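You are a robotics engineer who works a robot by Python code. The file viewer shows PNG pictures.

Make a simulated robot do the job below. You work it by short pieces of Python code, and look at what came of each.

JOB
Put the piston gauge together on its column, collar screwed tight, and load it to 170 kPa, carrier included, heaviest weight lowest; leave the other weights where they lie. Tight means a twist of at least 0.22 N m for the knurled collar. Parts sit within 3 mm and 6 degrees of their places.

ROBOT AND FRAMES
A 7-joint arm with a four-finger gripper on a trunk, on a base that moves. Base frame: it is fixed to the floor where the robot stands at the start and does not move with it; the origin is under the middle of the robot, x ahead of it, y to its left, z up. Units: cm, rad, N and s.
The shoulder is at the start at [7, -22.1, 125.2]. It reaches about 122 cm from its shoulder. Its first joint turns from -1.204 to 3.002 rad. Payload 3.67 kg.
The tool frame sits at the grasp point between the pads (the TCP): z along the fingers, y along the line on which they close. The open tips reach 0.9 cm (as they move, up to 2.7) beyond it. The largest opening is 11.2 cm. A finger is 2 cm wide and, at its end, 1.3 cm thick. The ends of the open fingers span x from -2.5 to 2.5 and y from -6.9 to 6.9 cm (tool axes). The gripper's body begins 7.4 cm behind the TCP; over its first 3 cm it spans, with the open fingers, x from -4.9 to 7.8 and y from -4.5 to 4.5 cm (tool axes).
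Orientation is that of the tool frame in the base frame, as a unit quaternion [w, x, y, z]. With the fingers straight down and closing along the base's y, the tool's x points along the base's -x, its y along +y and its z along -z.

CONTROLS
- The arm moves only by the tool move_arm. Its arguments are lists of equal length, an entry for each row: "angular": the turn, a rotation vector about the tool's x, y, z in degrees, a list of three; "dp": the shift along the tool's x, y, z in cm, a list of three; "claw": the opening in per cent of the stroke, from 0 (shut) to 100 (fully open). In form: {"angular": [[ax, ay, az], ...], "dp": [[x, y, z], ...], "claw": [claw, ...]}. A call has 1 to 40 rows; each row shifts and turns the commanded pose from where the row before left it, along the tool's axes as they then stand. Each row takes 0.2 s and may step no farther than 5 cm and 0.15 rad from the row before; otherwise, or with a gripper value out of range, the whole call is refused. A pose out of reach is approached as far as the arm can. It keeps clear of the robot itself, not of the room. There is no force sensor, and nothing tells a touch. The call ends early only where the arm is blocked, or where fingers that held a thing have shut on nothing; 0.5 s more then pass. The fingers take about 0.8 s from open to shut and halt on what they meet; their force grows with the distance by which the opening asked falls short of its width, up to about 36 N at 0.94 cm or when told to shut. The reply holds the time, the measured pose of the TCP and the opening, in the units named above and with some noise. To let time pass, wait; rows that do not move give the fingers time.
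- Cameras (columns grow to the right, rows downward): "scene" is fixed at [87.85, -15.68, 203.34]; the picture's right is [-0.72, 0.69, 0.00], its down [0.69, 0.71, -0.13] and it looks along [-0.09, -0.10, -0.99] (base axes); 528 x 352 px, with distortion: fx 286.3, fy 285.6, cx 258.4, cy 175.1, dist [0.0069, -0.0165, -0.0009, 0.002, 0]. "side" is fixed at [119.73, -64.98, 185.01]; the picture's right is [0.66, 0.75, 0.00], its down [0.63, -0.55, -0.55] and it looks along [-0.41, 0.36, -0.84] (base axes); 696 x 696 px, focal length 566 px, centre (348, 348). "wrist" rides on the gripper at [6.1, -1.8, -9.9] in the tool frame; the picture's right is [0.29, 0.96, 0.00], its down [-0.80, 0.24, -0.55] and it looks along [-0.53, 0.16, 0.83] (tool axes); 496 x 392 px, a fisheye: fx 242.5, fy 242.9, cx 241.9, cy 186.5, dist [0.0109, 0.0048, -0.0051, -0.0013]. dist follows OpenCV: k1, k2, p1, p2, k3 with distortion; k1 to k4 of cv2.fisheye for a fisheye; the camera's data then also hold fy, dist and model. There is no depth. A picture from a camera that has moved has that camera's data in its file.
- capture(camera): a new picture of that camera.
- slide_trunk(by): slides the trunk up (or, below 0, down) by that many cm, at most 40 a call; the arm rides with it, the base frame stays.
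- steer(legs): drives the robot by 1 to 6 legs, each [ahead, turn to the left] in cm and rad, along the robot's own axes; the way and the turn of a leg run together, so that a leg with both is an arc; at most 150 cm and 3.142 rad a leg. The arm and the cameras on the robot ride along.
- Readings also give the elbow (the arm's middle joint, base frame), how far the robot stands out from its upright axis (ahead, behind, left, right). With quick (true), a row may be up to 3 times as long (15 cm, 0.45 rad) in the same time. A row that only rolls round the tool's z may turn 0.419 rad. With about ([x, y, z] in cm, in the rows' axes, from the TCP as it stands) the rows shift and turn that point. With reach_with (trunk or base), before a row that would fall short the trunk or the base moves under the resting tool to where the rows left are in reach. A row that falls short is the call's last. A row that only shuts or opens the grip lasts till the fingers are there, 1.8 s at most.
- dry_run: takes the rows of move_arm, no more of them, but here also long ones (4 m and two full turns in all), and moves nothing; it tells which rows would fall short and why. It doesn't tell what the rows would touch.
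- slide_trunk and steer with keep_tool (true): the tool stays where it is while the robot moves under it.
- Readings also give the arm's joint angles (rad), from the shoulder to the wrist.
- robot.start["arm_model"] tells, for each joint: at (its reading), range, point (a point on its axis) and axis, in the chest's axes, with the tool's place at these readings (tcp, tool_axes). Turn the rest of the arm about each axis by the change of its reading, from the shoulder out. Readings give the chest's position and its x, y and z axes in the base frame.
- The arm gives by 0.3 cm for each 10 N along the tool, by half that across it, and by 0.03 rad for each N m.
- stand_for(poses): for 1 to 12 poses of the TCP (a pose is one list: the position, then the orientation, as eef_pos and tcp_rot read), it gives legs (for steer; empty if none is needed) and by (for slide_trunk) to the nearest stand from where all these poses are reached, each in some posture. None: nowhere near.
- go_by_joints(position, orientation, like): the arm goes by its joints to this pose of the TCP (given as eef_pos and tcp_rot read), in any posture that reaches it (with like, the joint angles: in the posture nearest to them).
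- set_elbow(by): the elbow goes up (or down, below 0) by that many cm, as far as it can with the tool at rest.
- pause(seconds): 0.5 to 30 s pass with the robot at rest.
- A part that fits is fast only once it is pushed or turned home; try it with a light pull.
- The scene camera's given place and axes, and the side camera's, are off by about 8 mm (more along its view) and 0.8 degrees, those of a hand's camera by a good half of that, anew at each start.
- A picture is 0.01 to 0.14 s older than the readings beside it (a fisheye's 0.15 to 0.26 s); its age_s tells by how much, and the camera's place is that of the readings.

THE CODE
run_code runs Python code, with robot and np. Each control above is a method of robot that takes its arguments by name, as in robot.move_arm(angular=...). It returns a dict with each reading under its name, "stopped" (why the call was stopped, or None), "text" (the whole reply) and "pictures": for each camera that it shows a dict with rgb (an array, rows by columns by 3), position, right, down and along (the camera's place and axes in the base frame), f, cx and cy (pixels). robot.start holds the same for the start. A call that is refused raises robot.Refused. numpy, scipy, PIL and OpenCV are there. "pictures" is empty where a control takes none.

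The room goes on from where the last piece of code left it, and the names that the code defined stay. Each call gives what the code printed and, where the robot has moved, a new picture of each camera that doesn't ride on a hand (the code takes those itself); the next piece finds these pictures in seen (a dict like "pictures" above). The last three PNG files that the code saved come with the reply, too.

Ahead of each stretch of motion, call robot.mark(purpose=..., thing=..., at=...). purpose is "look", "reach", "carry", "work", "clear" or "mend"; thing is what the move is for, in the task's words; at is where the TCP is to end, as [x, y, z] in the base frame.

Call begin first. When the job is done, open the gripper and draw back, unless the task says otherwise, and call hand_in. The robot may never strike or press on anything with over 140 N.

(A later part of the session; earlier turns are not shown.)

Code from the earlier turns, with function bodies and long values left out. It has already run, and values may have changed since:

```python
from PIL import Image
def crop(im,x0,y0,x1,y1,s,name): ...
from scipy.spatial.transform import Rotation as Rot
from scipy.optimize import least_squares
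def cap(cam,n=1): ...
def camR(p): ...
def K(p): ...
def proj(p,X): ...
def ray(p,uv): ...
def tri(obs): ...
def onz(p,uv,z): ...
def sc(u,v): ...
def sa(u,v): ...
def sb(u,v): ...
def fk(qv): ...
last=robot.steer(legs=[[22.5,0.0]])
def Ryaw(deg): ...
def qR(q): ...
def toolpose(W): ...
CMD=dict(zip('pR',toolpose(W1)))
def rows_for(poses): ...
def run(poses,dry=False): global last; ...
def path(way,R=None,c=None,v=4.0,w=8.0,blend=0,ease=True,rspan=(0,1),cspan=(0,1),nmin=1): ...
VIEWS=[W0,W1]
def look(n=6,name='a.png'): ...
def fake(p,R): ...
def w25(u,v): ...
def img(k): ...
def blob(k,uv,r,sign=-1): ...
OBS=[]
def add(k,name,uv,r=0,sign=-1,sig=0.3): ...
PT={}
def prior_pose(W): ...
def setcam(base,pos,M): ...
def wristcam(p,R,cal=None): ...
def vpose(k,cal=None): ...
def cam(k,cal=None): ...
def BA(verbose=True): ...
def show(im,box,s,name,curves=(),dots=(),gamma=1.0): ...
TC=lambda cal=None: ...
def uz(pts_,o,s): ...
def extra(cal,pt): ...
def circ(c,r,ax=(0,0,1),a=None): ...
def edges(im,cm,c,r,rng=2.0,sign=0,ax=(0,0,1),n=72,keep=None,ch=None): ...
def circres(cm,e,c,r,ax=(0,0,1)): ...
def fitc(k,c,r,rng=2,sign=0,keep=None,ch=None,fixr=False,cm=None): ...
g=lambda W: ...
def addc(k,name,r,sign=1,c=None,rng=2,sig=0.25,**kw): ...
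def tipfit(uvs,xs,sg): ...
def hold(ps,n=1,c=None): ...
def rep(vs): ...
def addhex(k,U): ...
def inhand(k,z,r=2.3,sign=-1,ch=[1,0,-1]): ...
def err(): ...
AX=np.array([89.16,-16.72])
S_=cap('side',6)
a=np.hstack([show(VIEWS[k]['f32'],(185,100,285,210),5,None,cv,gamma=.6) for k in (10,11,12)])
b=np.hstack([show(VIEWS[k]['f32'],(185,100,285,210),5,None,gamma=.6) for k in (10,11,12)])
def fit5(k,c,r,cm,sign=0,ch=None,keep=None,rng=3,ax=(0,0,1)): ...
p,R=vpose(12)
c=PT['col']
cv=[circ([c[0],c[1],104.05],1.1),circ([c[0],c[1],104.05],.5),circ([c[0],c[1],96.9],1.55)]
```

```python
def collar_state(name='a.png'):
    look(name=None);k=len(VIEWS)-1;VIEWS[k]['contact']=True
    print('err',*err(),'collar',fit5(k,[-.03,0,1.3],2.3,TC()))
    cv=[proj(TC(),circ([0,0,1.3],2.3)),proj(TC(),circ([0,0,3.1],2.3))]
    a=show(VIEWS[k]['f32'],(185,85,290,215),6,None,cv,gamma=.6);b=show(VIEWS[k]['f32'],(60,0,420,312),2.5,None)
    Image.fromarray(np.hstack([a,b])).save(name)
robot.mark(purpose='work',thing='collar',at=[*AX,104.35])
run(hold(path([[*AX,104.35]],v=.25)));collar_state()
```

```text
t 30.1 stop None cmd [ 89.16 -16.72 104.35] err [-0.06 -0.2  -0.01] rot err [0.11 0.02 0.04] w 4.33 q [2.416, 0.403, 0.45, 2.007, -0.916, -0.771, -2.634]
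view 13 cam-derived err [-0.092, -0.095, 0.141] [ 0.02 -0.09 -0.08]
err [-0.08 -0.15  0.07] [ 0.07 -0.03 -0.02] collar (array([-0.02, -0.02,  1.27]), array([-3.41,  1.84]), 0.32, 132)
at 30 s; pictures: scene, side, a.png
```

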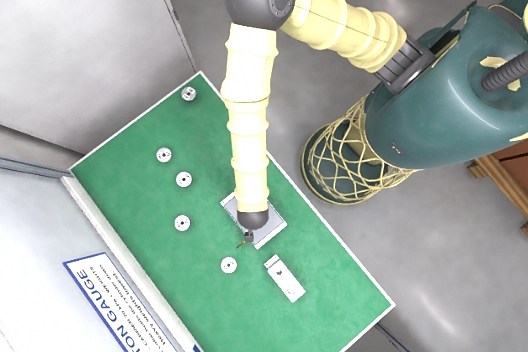

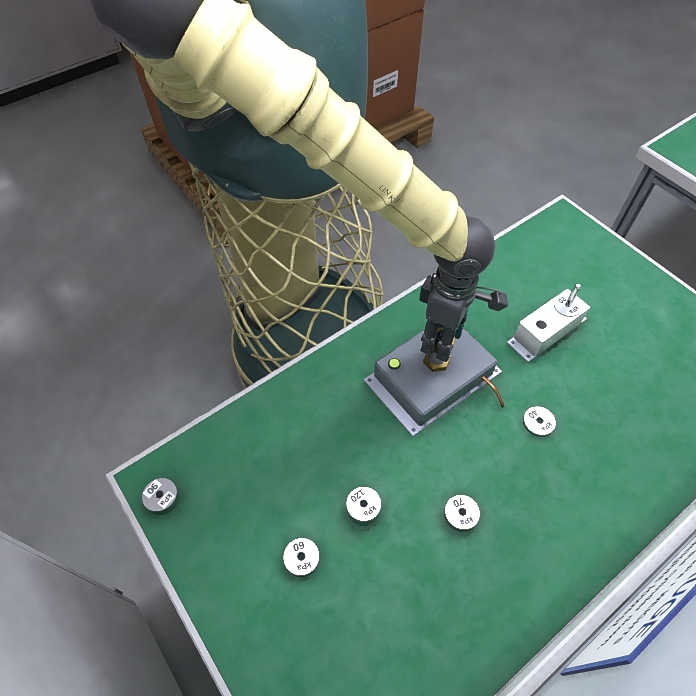

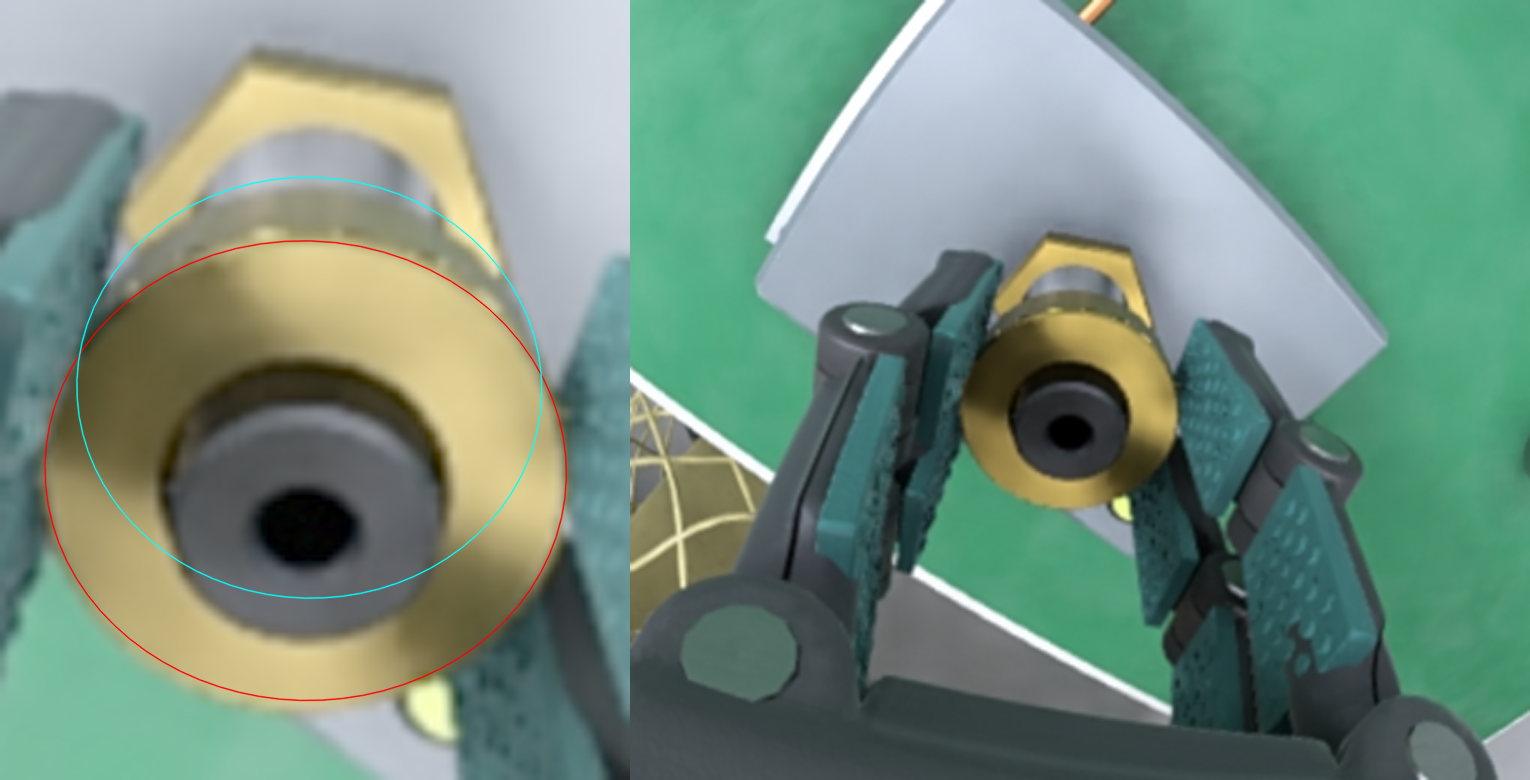

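```python
AX=np.array([89.19,-16.70])
robot.mark(purpose='work',thing='collar',at=[*AX,103.95])
run(hold(path([[*AX,103.95]],v=.25)));collar_state()
```

```text
t 30.8 stop None cmd [ 89.19 -16.7  103.95] err [-0.08 -0.2   0.34] rot err [-0.21 -0.15 -0.19] w 4.33 q [2.414, 0.4, 0.45, 2.005, -0.918, -0.771, -2.632]
view 14 cam-derived err [-0.069, -0.146, 0.267] [-0.09 -0.1  -0.06]
err [-0.07 -0.17  0.3 ] [-0.15 -0.13 -0.12] collar (array([-0.04, -0.05,  1.16]), array([0.19, 1.99]), 0.32, 131)
at 31 s; pictures: scene, side, a.png
```

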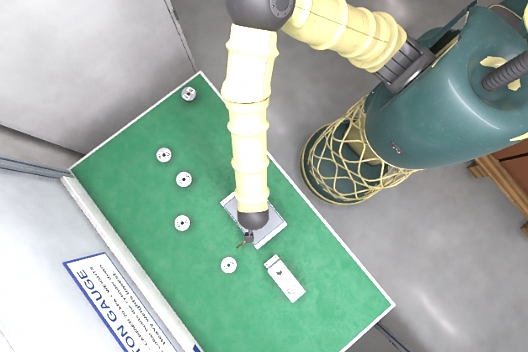

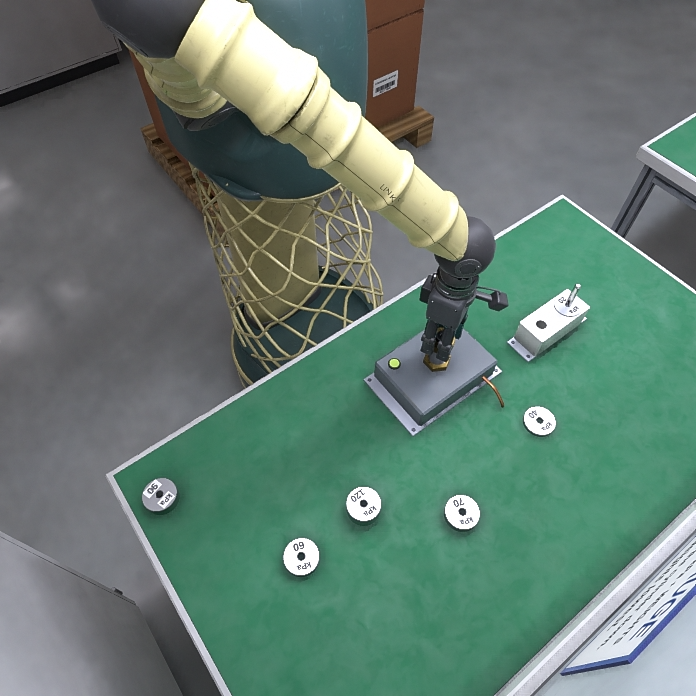

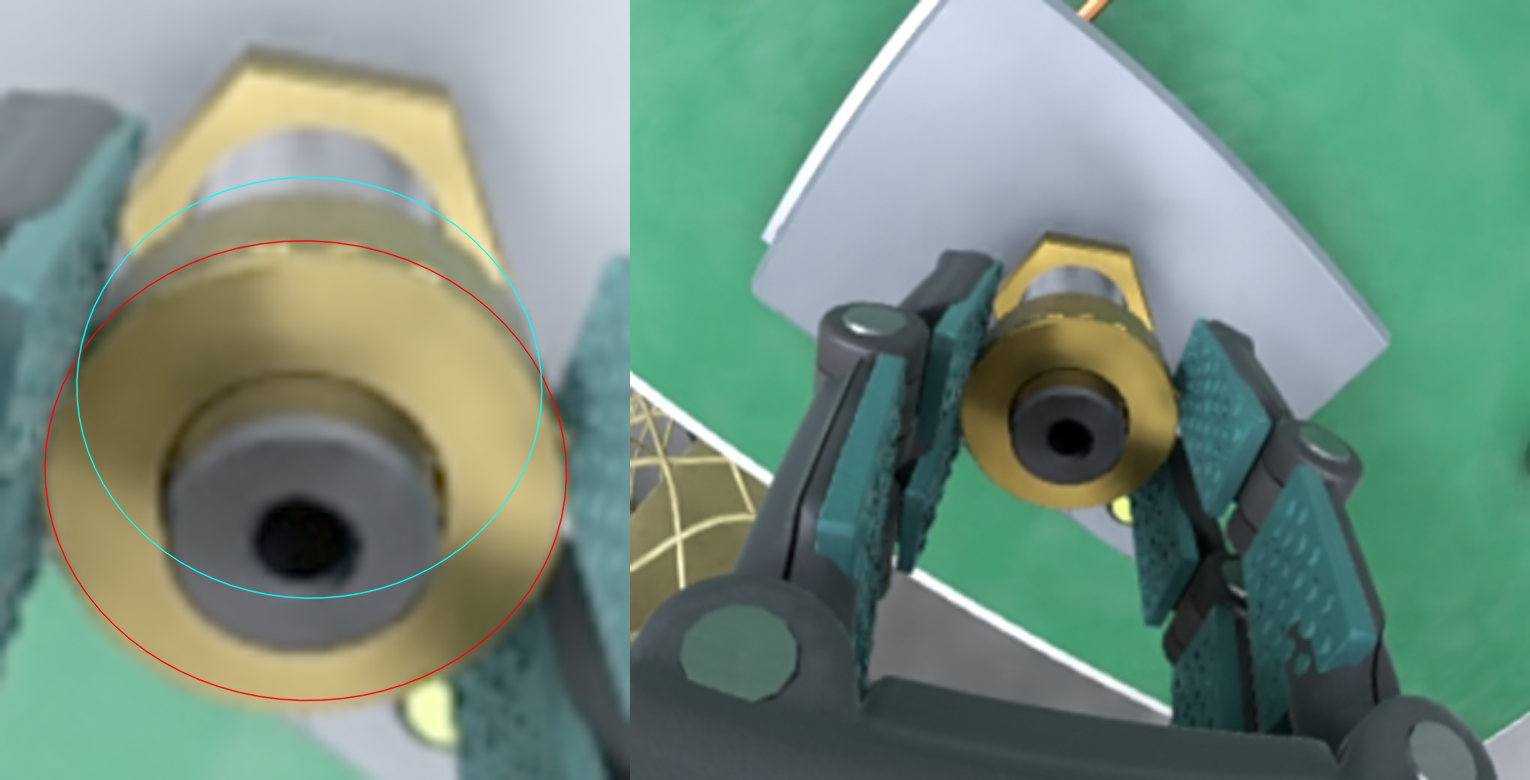

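```python
def roll(deg,step=20):
    n=int(np.ceil(abs(deg)/step));return [(CMD['p'].copy(),CMD['R']@Rot.from_euler('z',deg*(i+1)/n,degrees=True).as_matrix(),CMD['c']) for i in range(n)]
_rf=rows_for
def rows_for(poses):
    r=_rf(poses);r['angular']=np.round(r['angular'],6).tolist();r['dp']=np.round(r['dp'],6).tolist();return r
robot.mark(purpose='work',thing='collar',at=[*AX,103.95])
run(hold(roll(120)));collar_state();YAW=80
```

```text
t 32.4 stop None cmd [ 89.19 -16.7  103.95] err [ 0.01 -0.08 -0.03] rot err [-0.05  0.41  0.02] w 4.32 q [2.527, 0.021, 0.133, 2.004, -0.182, -0.543, -1.147]
view 15 cam-derived err [-0.17, -0.085, 0.143] [-0.12  0.46  0.08]
err [-0.08 -0.08  0.06] [-0.08  0.43  0.05] collar (array([-0.14,  0.04,  1.06]), array([ 0.5 , -0.28]), 0.18, 133)
at 32 s; pictures: scene, side, a.png
```

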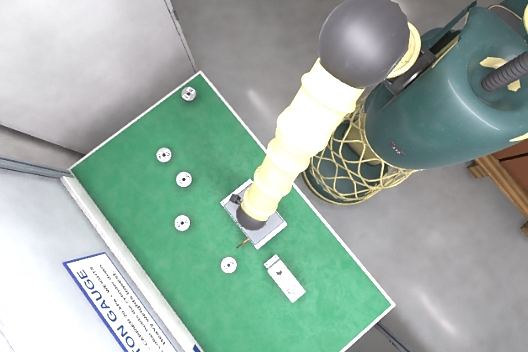

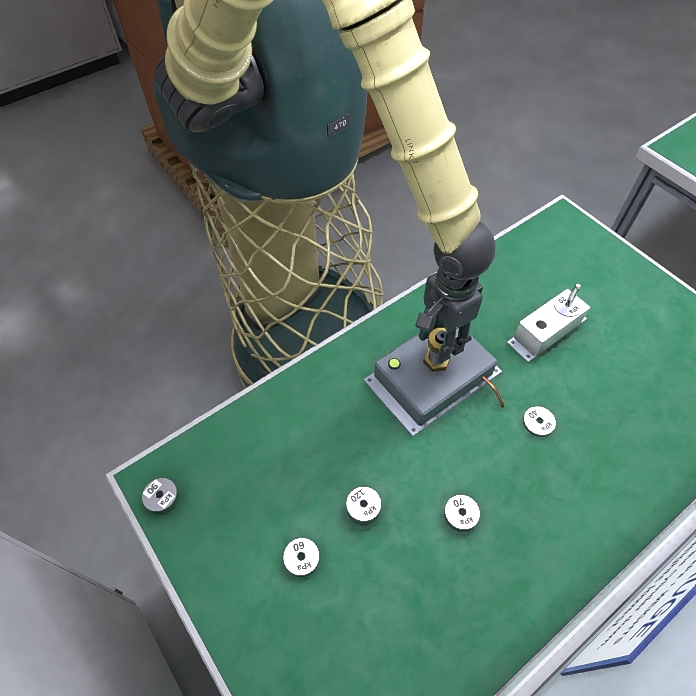

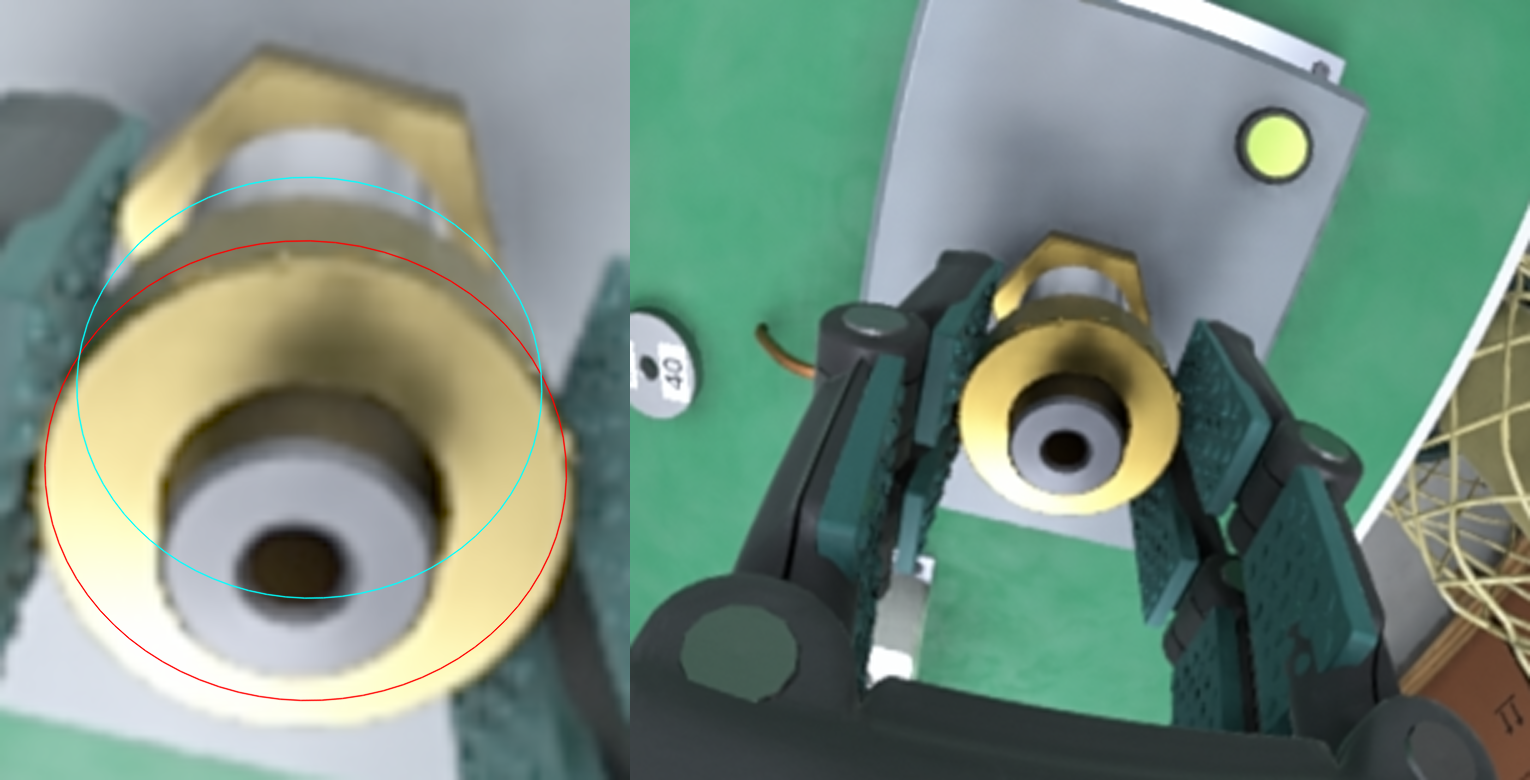

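```python
def screw(deg,xy,dz,step=20):
    p=np.array([*xy,CMD['p'][2]+dz]);n=int(np.ceil((deg-8)/step));a=np.r_[8,8+(deg-8)*np.arange(1,n+1)/max(n,1)]
    return [(p.copy(),CMD['R']@Rot.from_euler('z',x,degrees=True).as_matrix(),CMD['c']) for x in a]
AX=np.array([89.11,-16.73])
robot.mark(purpose='work',thing='collar',at=[*AX,103.82])
run(hold(screw(115,AX,-.13)));collar_state();YAW-=115
```

```text
t 34.2 stop None cmd [ 89.11 -16.73 103.82] err [-0.06 -0.19  0.05] rot err [-0.33  0.1  -0.17] w 4.32 q [2.536, -0.239, -0.052, 2.005, 0.417, -0.567, 0.346]
view 16 cam-derived err [-0.07, -0.079, 0.238] [-0.27  0.2  -0.2 ]
err [-0.06 -0.13  0.14] [-0.3   0.15 -0.18] collar (array([-0.12,  0.  ,  0.99]), array([1.01, 0.14]), 0.22, 137)
at 34 s; pictures: scene, side, a.png
```

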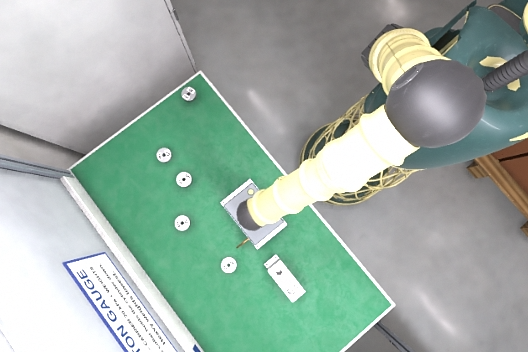

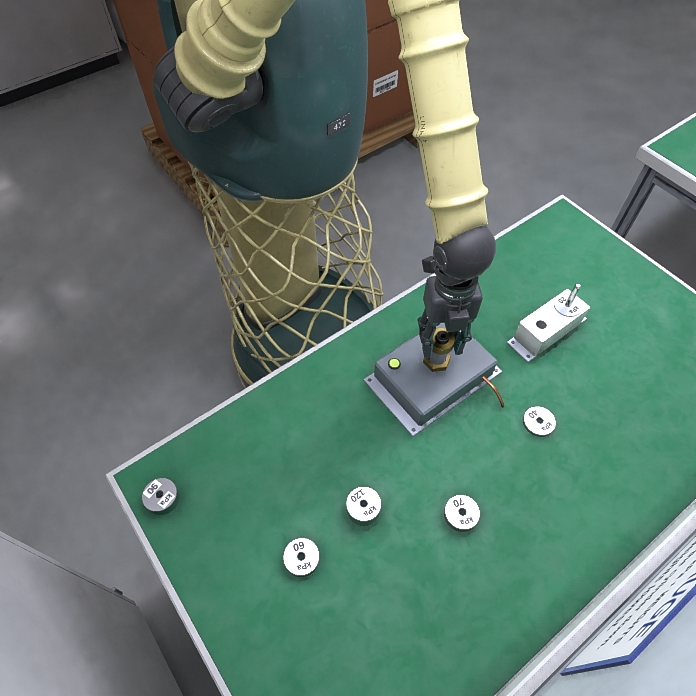

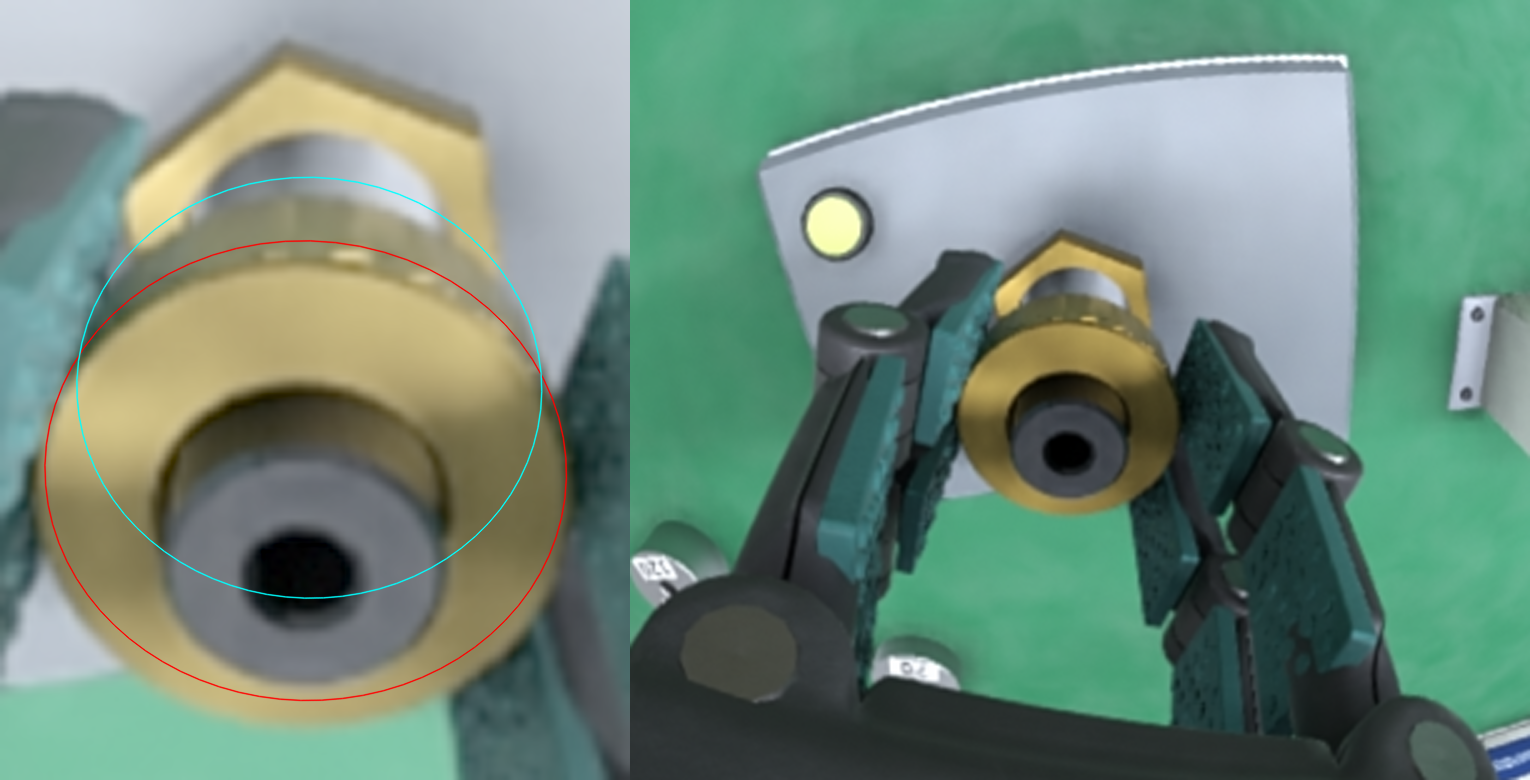

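```python
AX=np.array([89.12,-16.73])
robot.mark(purpose='work',thing='collar',at=[*AX,103.76])
ps=hold(screw(120,AX,-.06));print(run(ps,dry=True))
run(ps);collar_state();YAW-=120
```

```text
every row is in reach
t 36.0 stop None cmd [ 89.12 -16.73 103.76] err [-0.06 -0.06  0.05] rot err [-0.14  0.09 -0.29] w 4.32 q [2.536, -0.243, -0.056, 2.007, 0.433, -0.567, 2.428]
view 17 cam-derived err [-0.06, -0.068, 0.045] [-0.15 -0.07 -0.29]
err [-0.06 -0.06  0.05] [-0.14  0.01 -0.29] collar (array([ 0.12, -0.13,  0.9 ]), array([10.49,  3.83]), 0.5, 74)
at 36 s; pictures: scene, side, a.png
```

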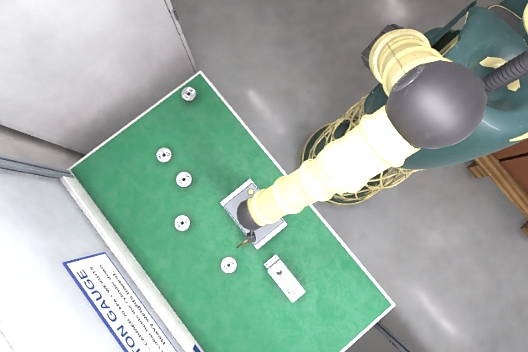

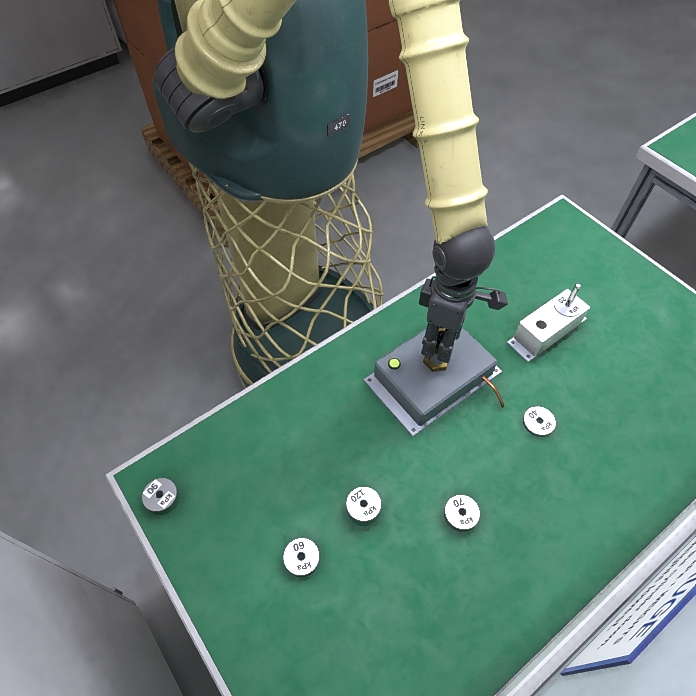

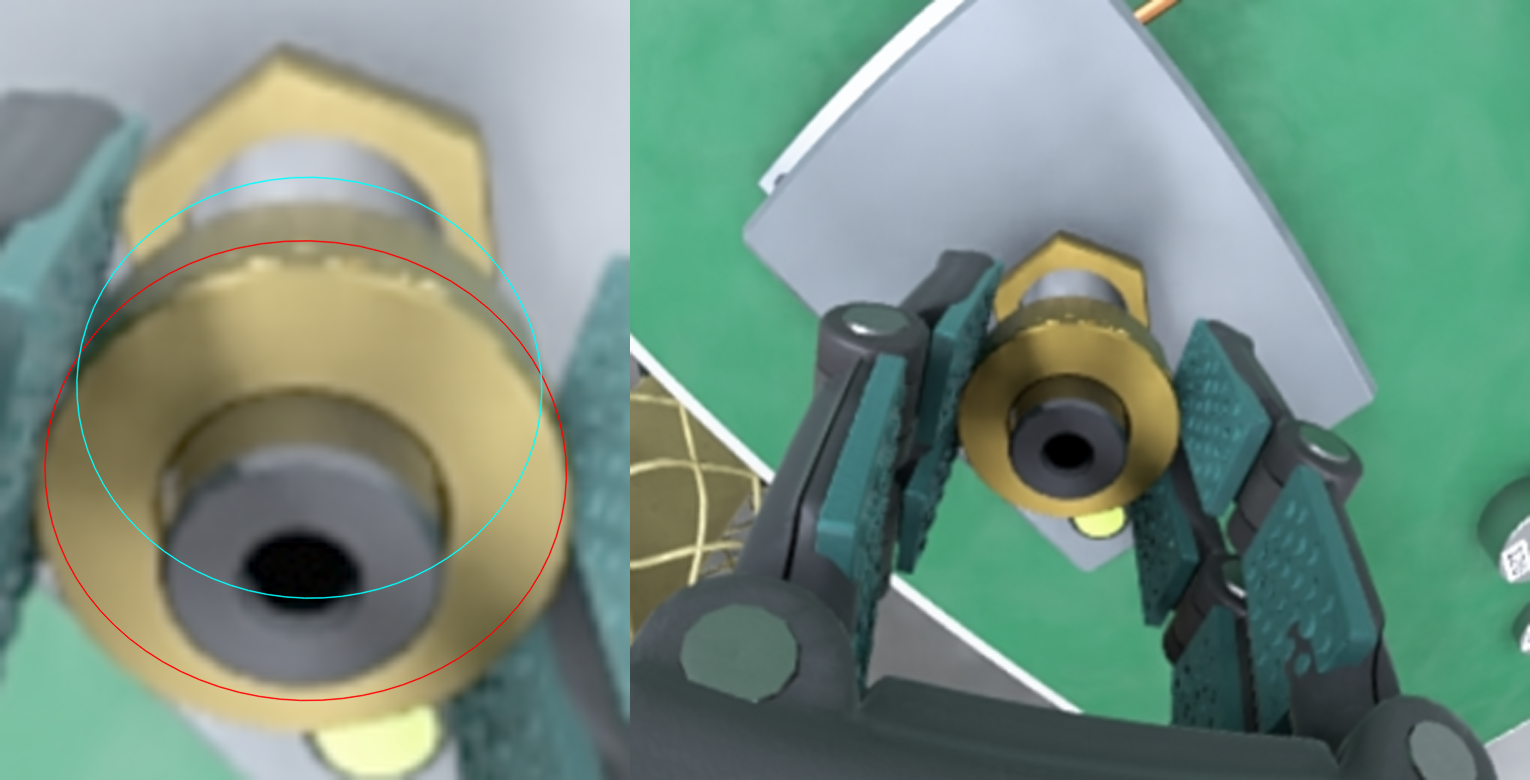

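```python
def collar_state(name='a.png'):
    look(name=None);k=len(VIEWS)-1;VIEWS[k]['contact']=True
    best=None
    for z in (.7,1.,1.3,1.6):
        f=fit5(k,[-.08,0,z],2.3,TC())
        if best is None or f[2]/f[3]<best[2]/best[3]: best=f
    e=err();print('err',*e,'collar',best,'top z',round(CMD['p'][2]+e[0][2]-best[0][2],2))
    cv=[proj(TC(),circ([0,0,1.3],2.3)),proj(TC(),circ([0,0,3.1],2.3))]
    a=show(VIEWS[k]['f32'],(185,85,290,215),6,None,cv,gamma=.6);b=show(VIEWS[k]['f32'],(60,0,420,312),2.5,None)
    Image.fromarray(np.hstack([a,b])).save(name)
print(fit5(17,[-.1,0,.95],2.3,TC()))
AX=np.array([89.16,-16.72])
robot.mark(purpose='work',thing='collar',at=[*AX,103.85])
ps=hold([],1,c=56);R_=CMD['R'];p_=np.array([*AX,103.85])
for a in np.r_[8,8+(360-8)*np.arange(1,16)/15]: ps.append((p_,R_@Rot.from_euler('z',-a,degrees=True).as_matrix(),56))
ps=hold(hold(ps,1,c=34))
run(ps);YAW+=360;collar_state()
```

```text
(array([-0.09, -0.02,  0.94]), array([-0.12,  1.01]), 0.27, 118)
t 41.0 stop None cmd [ 89.16 -16.72 103.85] err [ 0.   -0.06  0.16] rot err [ 0.05 -0.22  0.29] w 4.42 q [2.178, 0.675, 0.817, 2.007, -1.257, -1.089, -2.512]
view 18 cam-derived err [0.013, 0.049, 0.036] [ 0.05 -0.12  0.17]
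err [ 0.01 -0.01  0.1 ] [ 0.05 -0.17  0.23] collar (array([-0.25, -0.01,  1.07]), array([-1.  ,  1.24]), 0.23, 132) top z 102.88
at 41 s; pictures: scene, side, a.png
```

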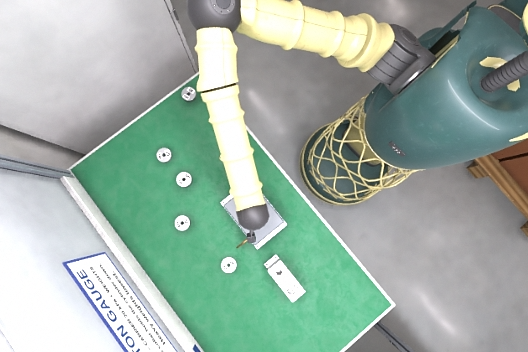

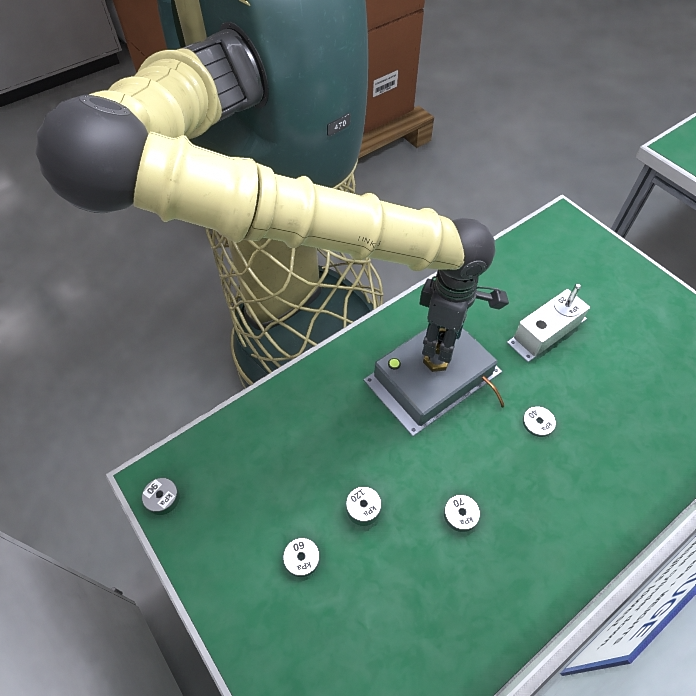

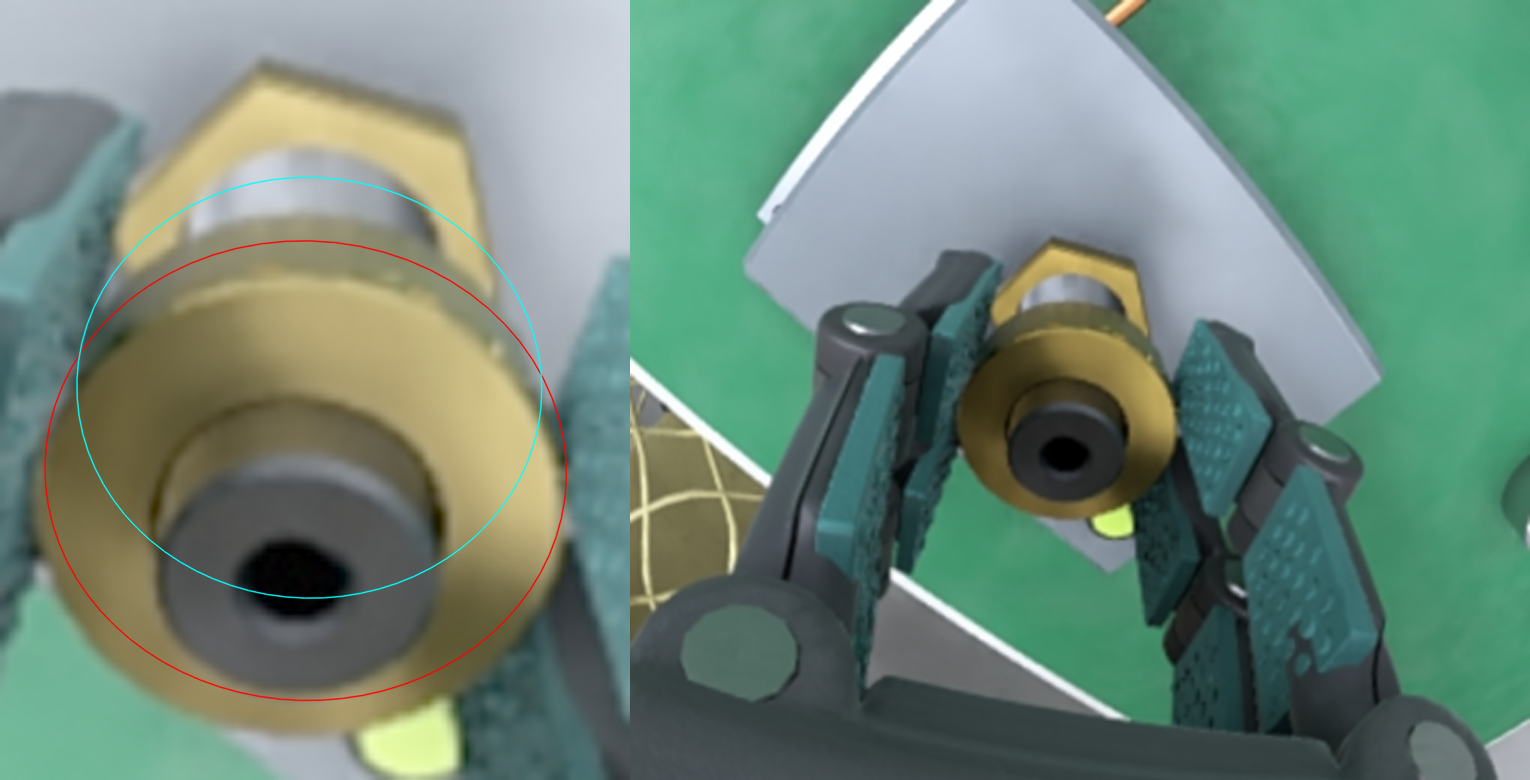

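```python
AX=np.array([89.10,-16.76])
robot.mark(purpose='work',thing='collar',at=[*AX,103.7])
for i in range(3):
    run(hold(screw(120,AX,-.05),2));YAW-=120;collar_state('abc'[i]+'.png')
    if last['stopped'] or err()[1][2]>0.35: break
print(YAW)
```

```text
t 42.9 stop None cmd [ 89.1  -16.76 103.8 ] err [-0.12 -0.12  0.06] rot err [ 0.16 -0.01 -0.19] w 4.35 q [2.344, 0.508, 0.564, 2.007, -1.058, -0.874, -0.525]
view 19 cam-derived err [-0.037, -0.198, 0.062] [-0.    0.11 -0.22]
err [-0.08 -0.16  0.06] [ 0.08  0.05 -0.2 ] collar (array([-0.17,  0.02,  0.98]), array([1.01, 0.18]), 0.15, 142) top z 102.88
t 44.8 stop None cmd [ 89.1  -16.76 103.75] err [-0.01  0.06 -0.03] rot err [-0.18 -0.18 -0.28] w 4.35 q [2.501, 0.148, 0.229, 2.009, -0.485, -0.574, 1.127]
view 20 cam-derived err [-0.03, -0.119, 0.051] [-0.05 -0.18 -0.36]
err [-0.02 -0.03  0.01] [-0.12 -0.18 -0.32] collar (array([-0.14,  0.03,  0.98]), array([ 0.5 , -0.67]), 0.17, 139) top z 102.78
t 46.7 stop None cmd [ 89.1  -16.76 103.7 ] err [ 0.1  -0.05 -0.04] rot err [ 0.14 -0.09 -0.4 ] w 4.35 q [2.532, -0.222, -0.044, 2.007, 0.405, -0.559, 2.454]
view 21 cam-derived err [-0.029, -0.172, -0.025] [ 0.37  0.03 -0.46]
err [ 0.04 -0.11 -0.03] [ 0.26 -0.03 -0.43] collar (array([-0.1 , -0.01,  0.98]), array([-1.24,  0.99]), 0.25, 129) top z 102.68
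-155
at 47 s; pictures: scene, side, a.png, b.png, c.png
```

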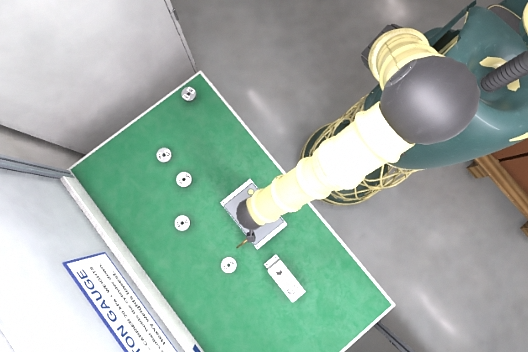

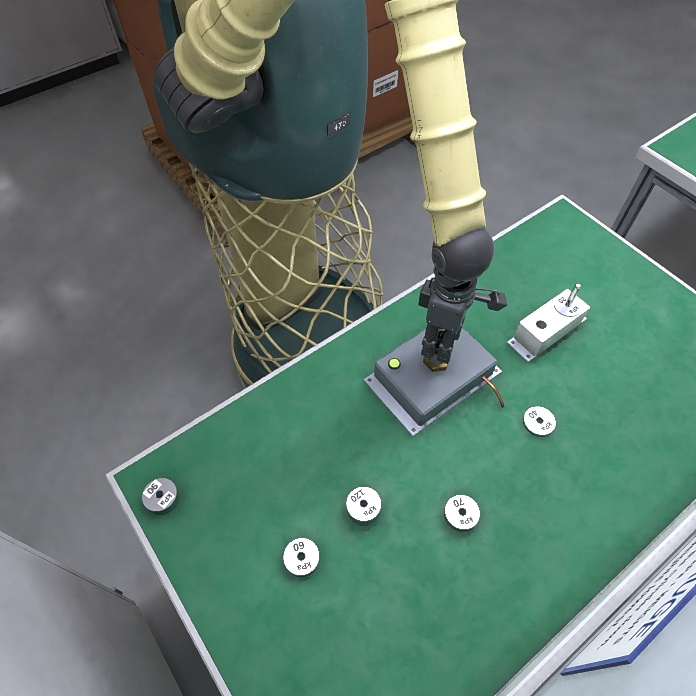

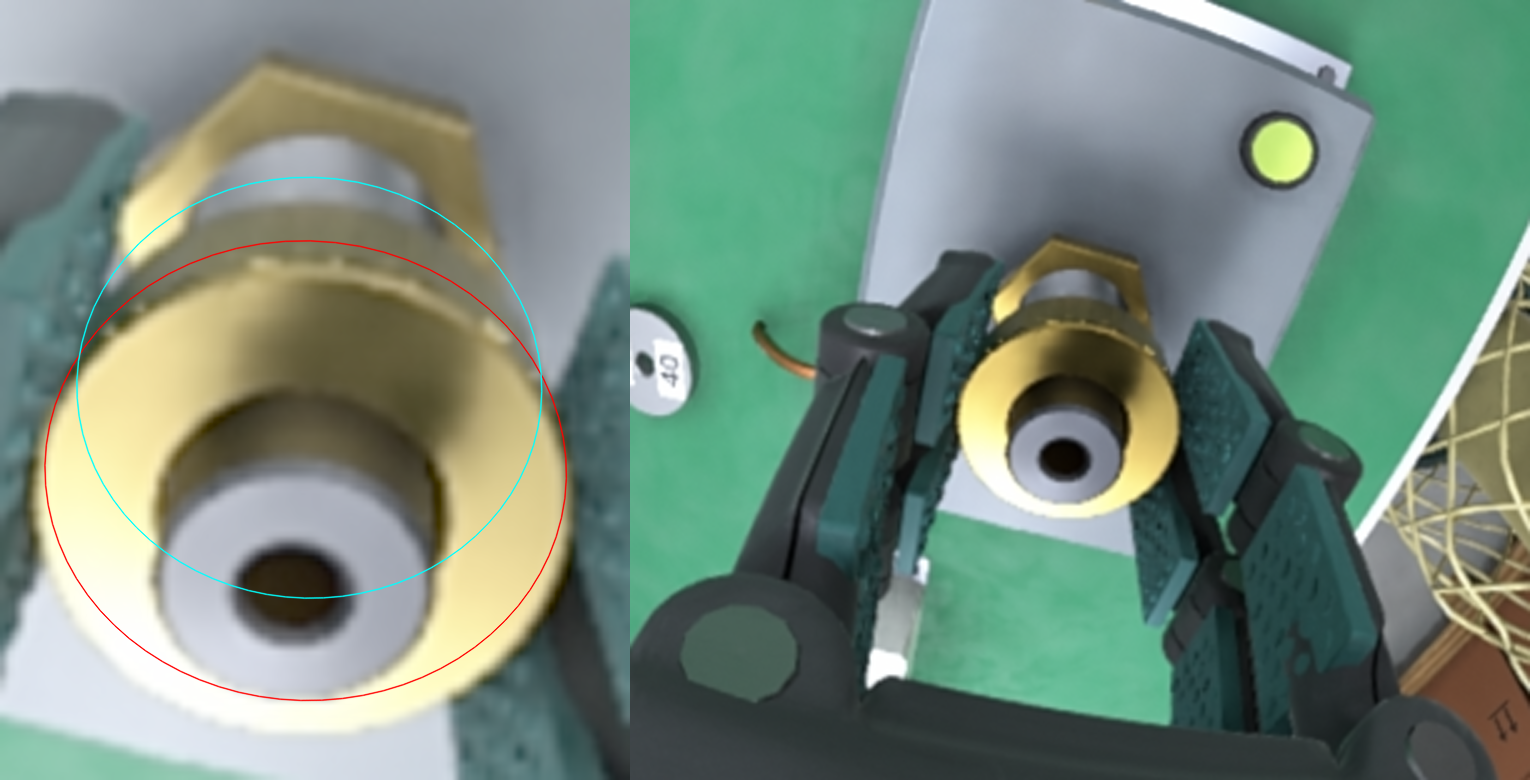

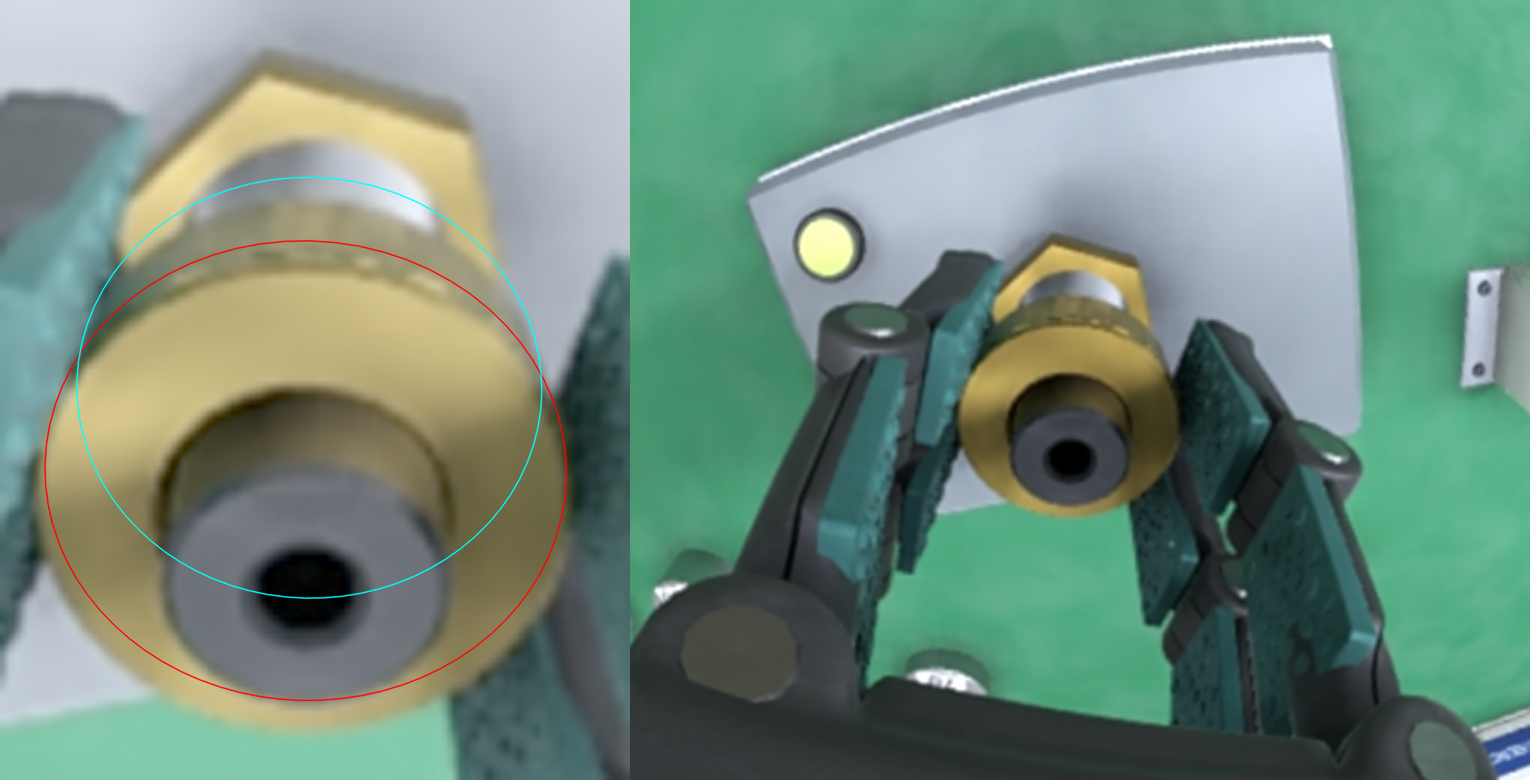

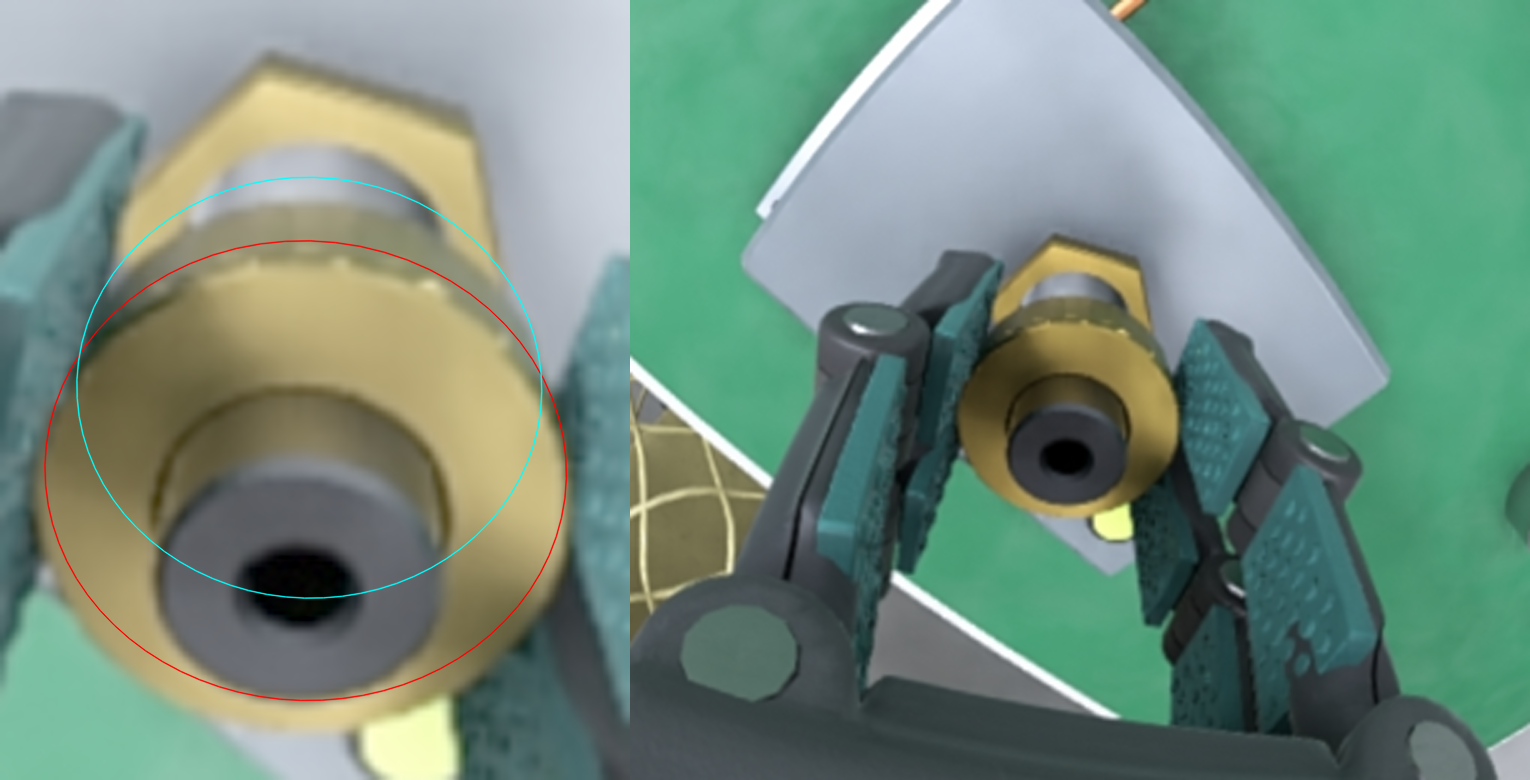

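```python
def regrip(deg,xy,z,c=34):
    global YAW
    ps=hold([],1,c=56);R_=CMD['R'];p_=np.array([*xy,z]);n=int(np.ceil((deg-8)/23.5))
    for a in np.r_[8,8+(deg-8)*np.arange(1,n+1)/n]: ps.append((p_,R_@Rot.from_euler('z',-a,degrees=True).as_matrix(),56))
    run(hold(hold(ps),1,c=c));YAW+=deg
robot.mark(purpose='work',thing='collar',at=[*AX,103.6])
regrip(355,[89.07,-16.78],103.7)
for i in range(4):
    run(hold(screw(90,AX,-.05),2));YAW-=90;collar_state('abca'[i]+'.png')
    if last['stopped'] or err()[1][2]>0.15: break
print(YAW)
```

```text
t 51.3 stop None cmd [ 89.07 -16.78 103.7 ] err [ 0.16 -0.01  0.  ] rot err [ 0.11  0.02 -0.08] w 4.35 q [2.169, 0.679, 0.822, 2.007, -1.262, -1.091, -2.416]
t 53.0 stop None cmd [ 89.1  -16.76 103.65] err [ 0.11 -0.09 -0.01] rot err [ 0.16  0.03 -0.37] w 4.35 q [2.295, 0.567, 0.637, 2.007, -1.133, -0.935, -0.915]
view 22 cam-derived err [0.013, -0.106, 0.036] [ 0.28  0.   -0.33]
err [ 0.06 -0.1   0.01] [ 0.22  0.02 -0.35] collar (array([-0.14,  0.  ,  1.01]), array([-0.69,  1.34]), 0.23, 128) top z 102.65
t 54.7 stop None cmd [ 89.1  -16.76 103.6 ] err [-0.03 -0.13 -0.06] rot err [-0.04  0.23 -0.3 ] w 4.35 q [2.429, 0.347, 0.398, 2.005, -0.843, -0.719, 0.459]
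view 23 cam-derived err [-0.131, -0.097, -0.135] [-0.09  0.22 -0.53]
err [-0.08 -0.11 -0.1 ] [-0.06  0.22 -0.41] collar (array([-0.15,  0.04,  1.01]), array([ 0.36, -0.81]), 0.22, 126) top z 102.49
t 56.4 stop None cmd [ 89.1  -16.76 103.55] err [-0.08 -0.12 -0.08] rot err [ 0.07  0.09 -0.37] w 4.35 q [2.513, 0.059, 0.161, 2.007, -0.279, -0.536, 1.562]
view 24 cam-derived err [-0.067, -0.151, 0.044] [ 0.01  0.07 -0.44]
err [-0.07 -0.14 -0.02] [ 0.04  0.08 -0.41] collar (array([-0.03,  0.05,  0.86]), array([ 0.24, -1.96]), 0.25, 117) top z 102.67
t 58.1 stop None cmd [ 89.1  -16.76 103.5 ] err [-0.07 -0.11 -0.08] rot err [ 0.07  0.25 -0.42] w 4.35 q [2.529, -0.223, -0.044, 2.005, 0.398, -0.559, 2.546]
view 25 cam-derived err [-0.045, -0.214, -0.095] [-0.03  0.15 -0.41]
err [-0.06 -0.16 -0.09] [ 0.02  0.2  -0.41] collar (array([-0.11, -0.01,  0.97]), array([-1.06,  0.91]), 0.27, 119) top z 102.44
-160
at 58 s; pictures: scene, side, b.png, c.png, a.png
```

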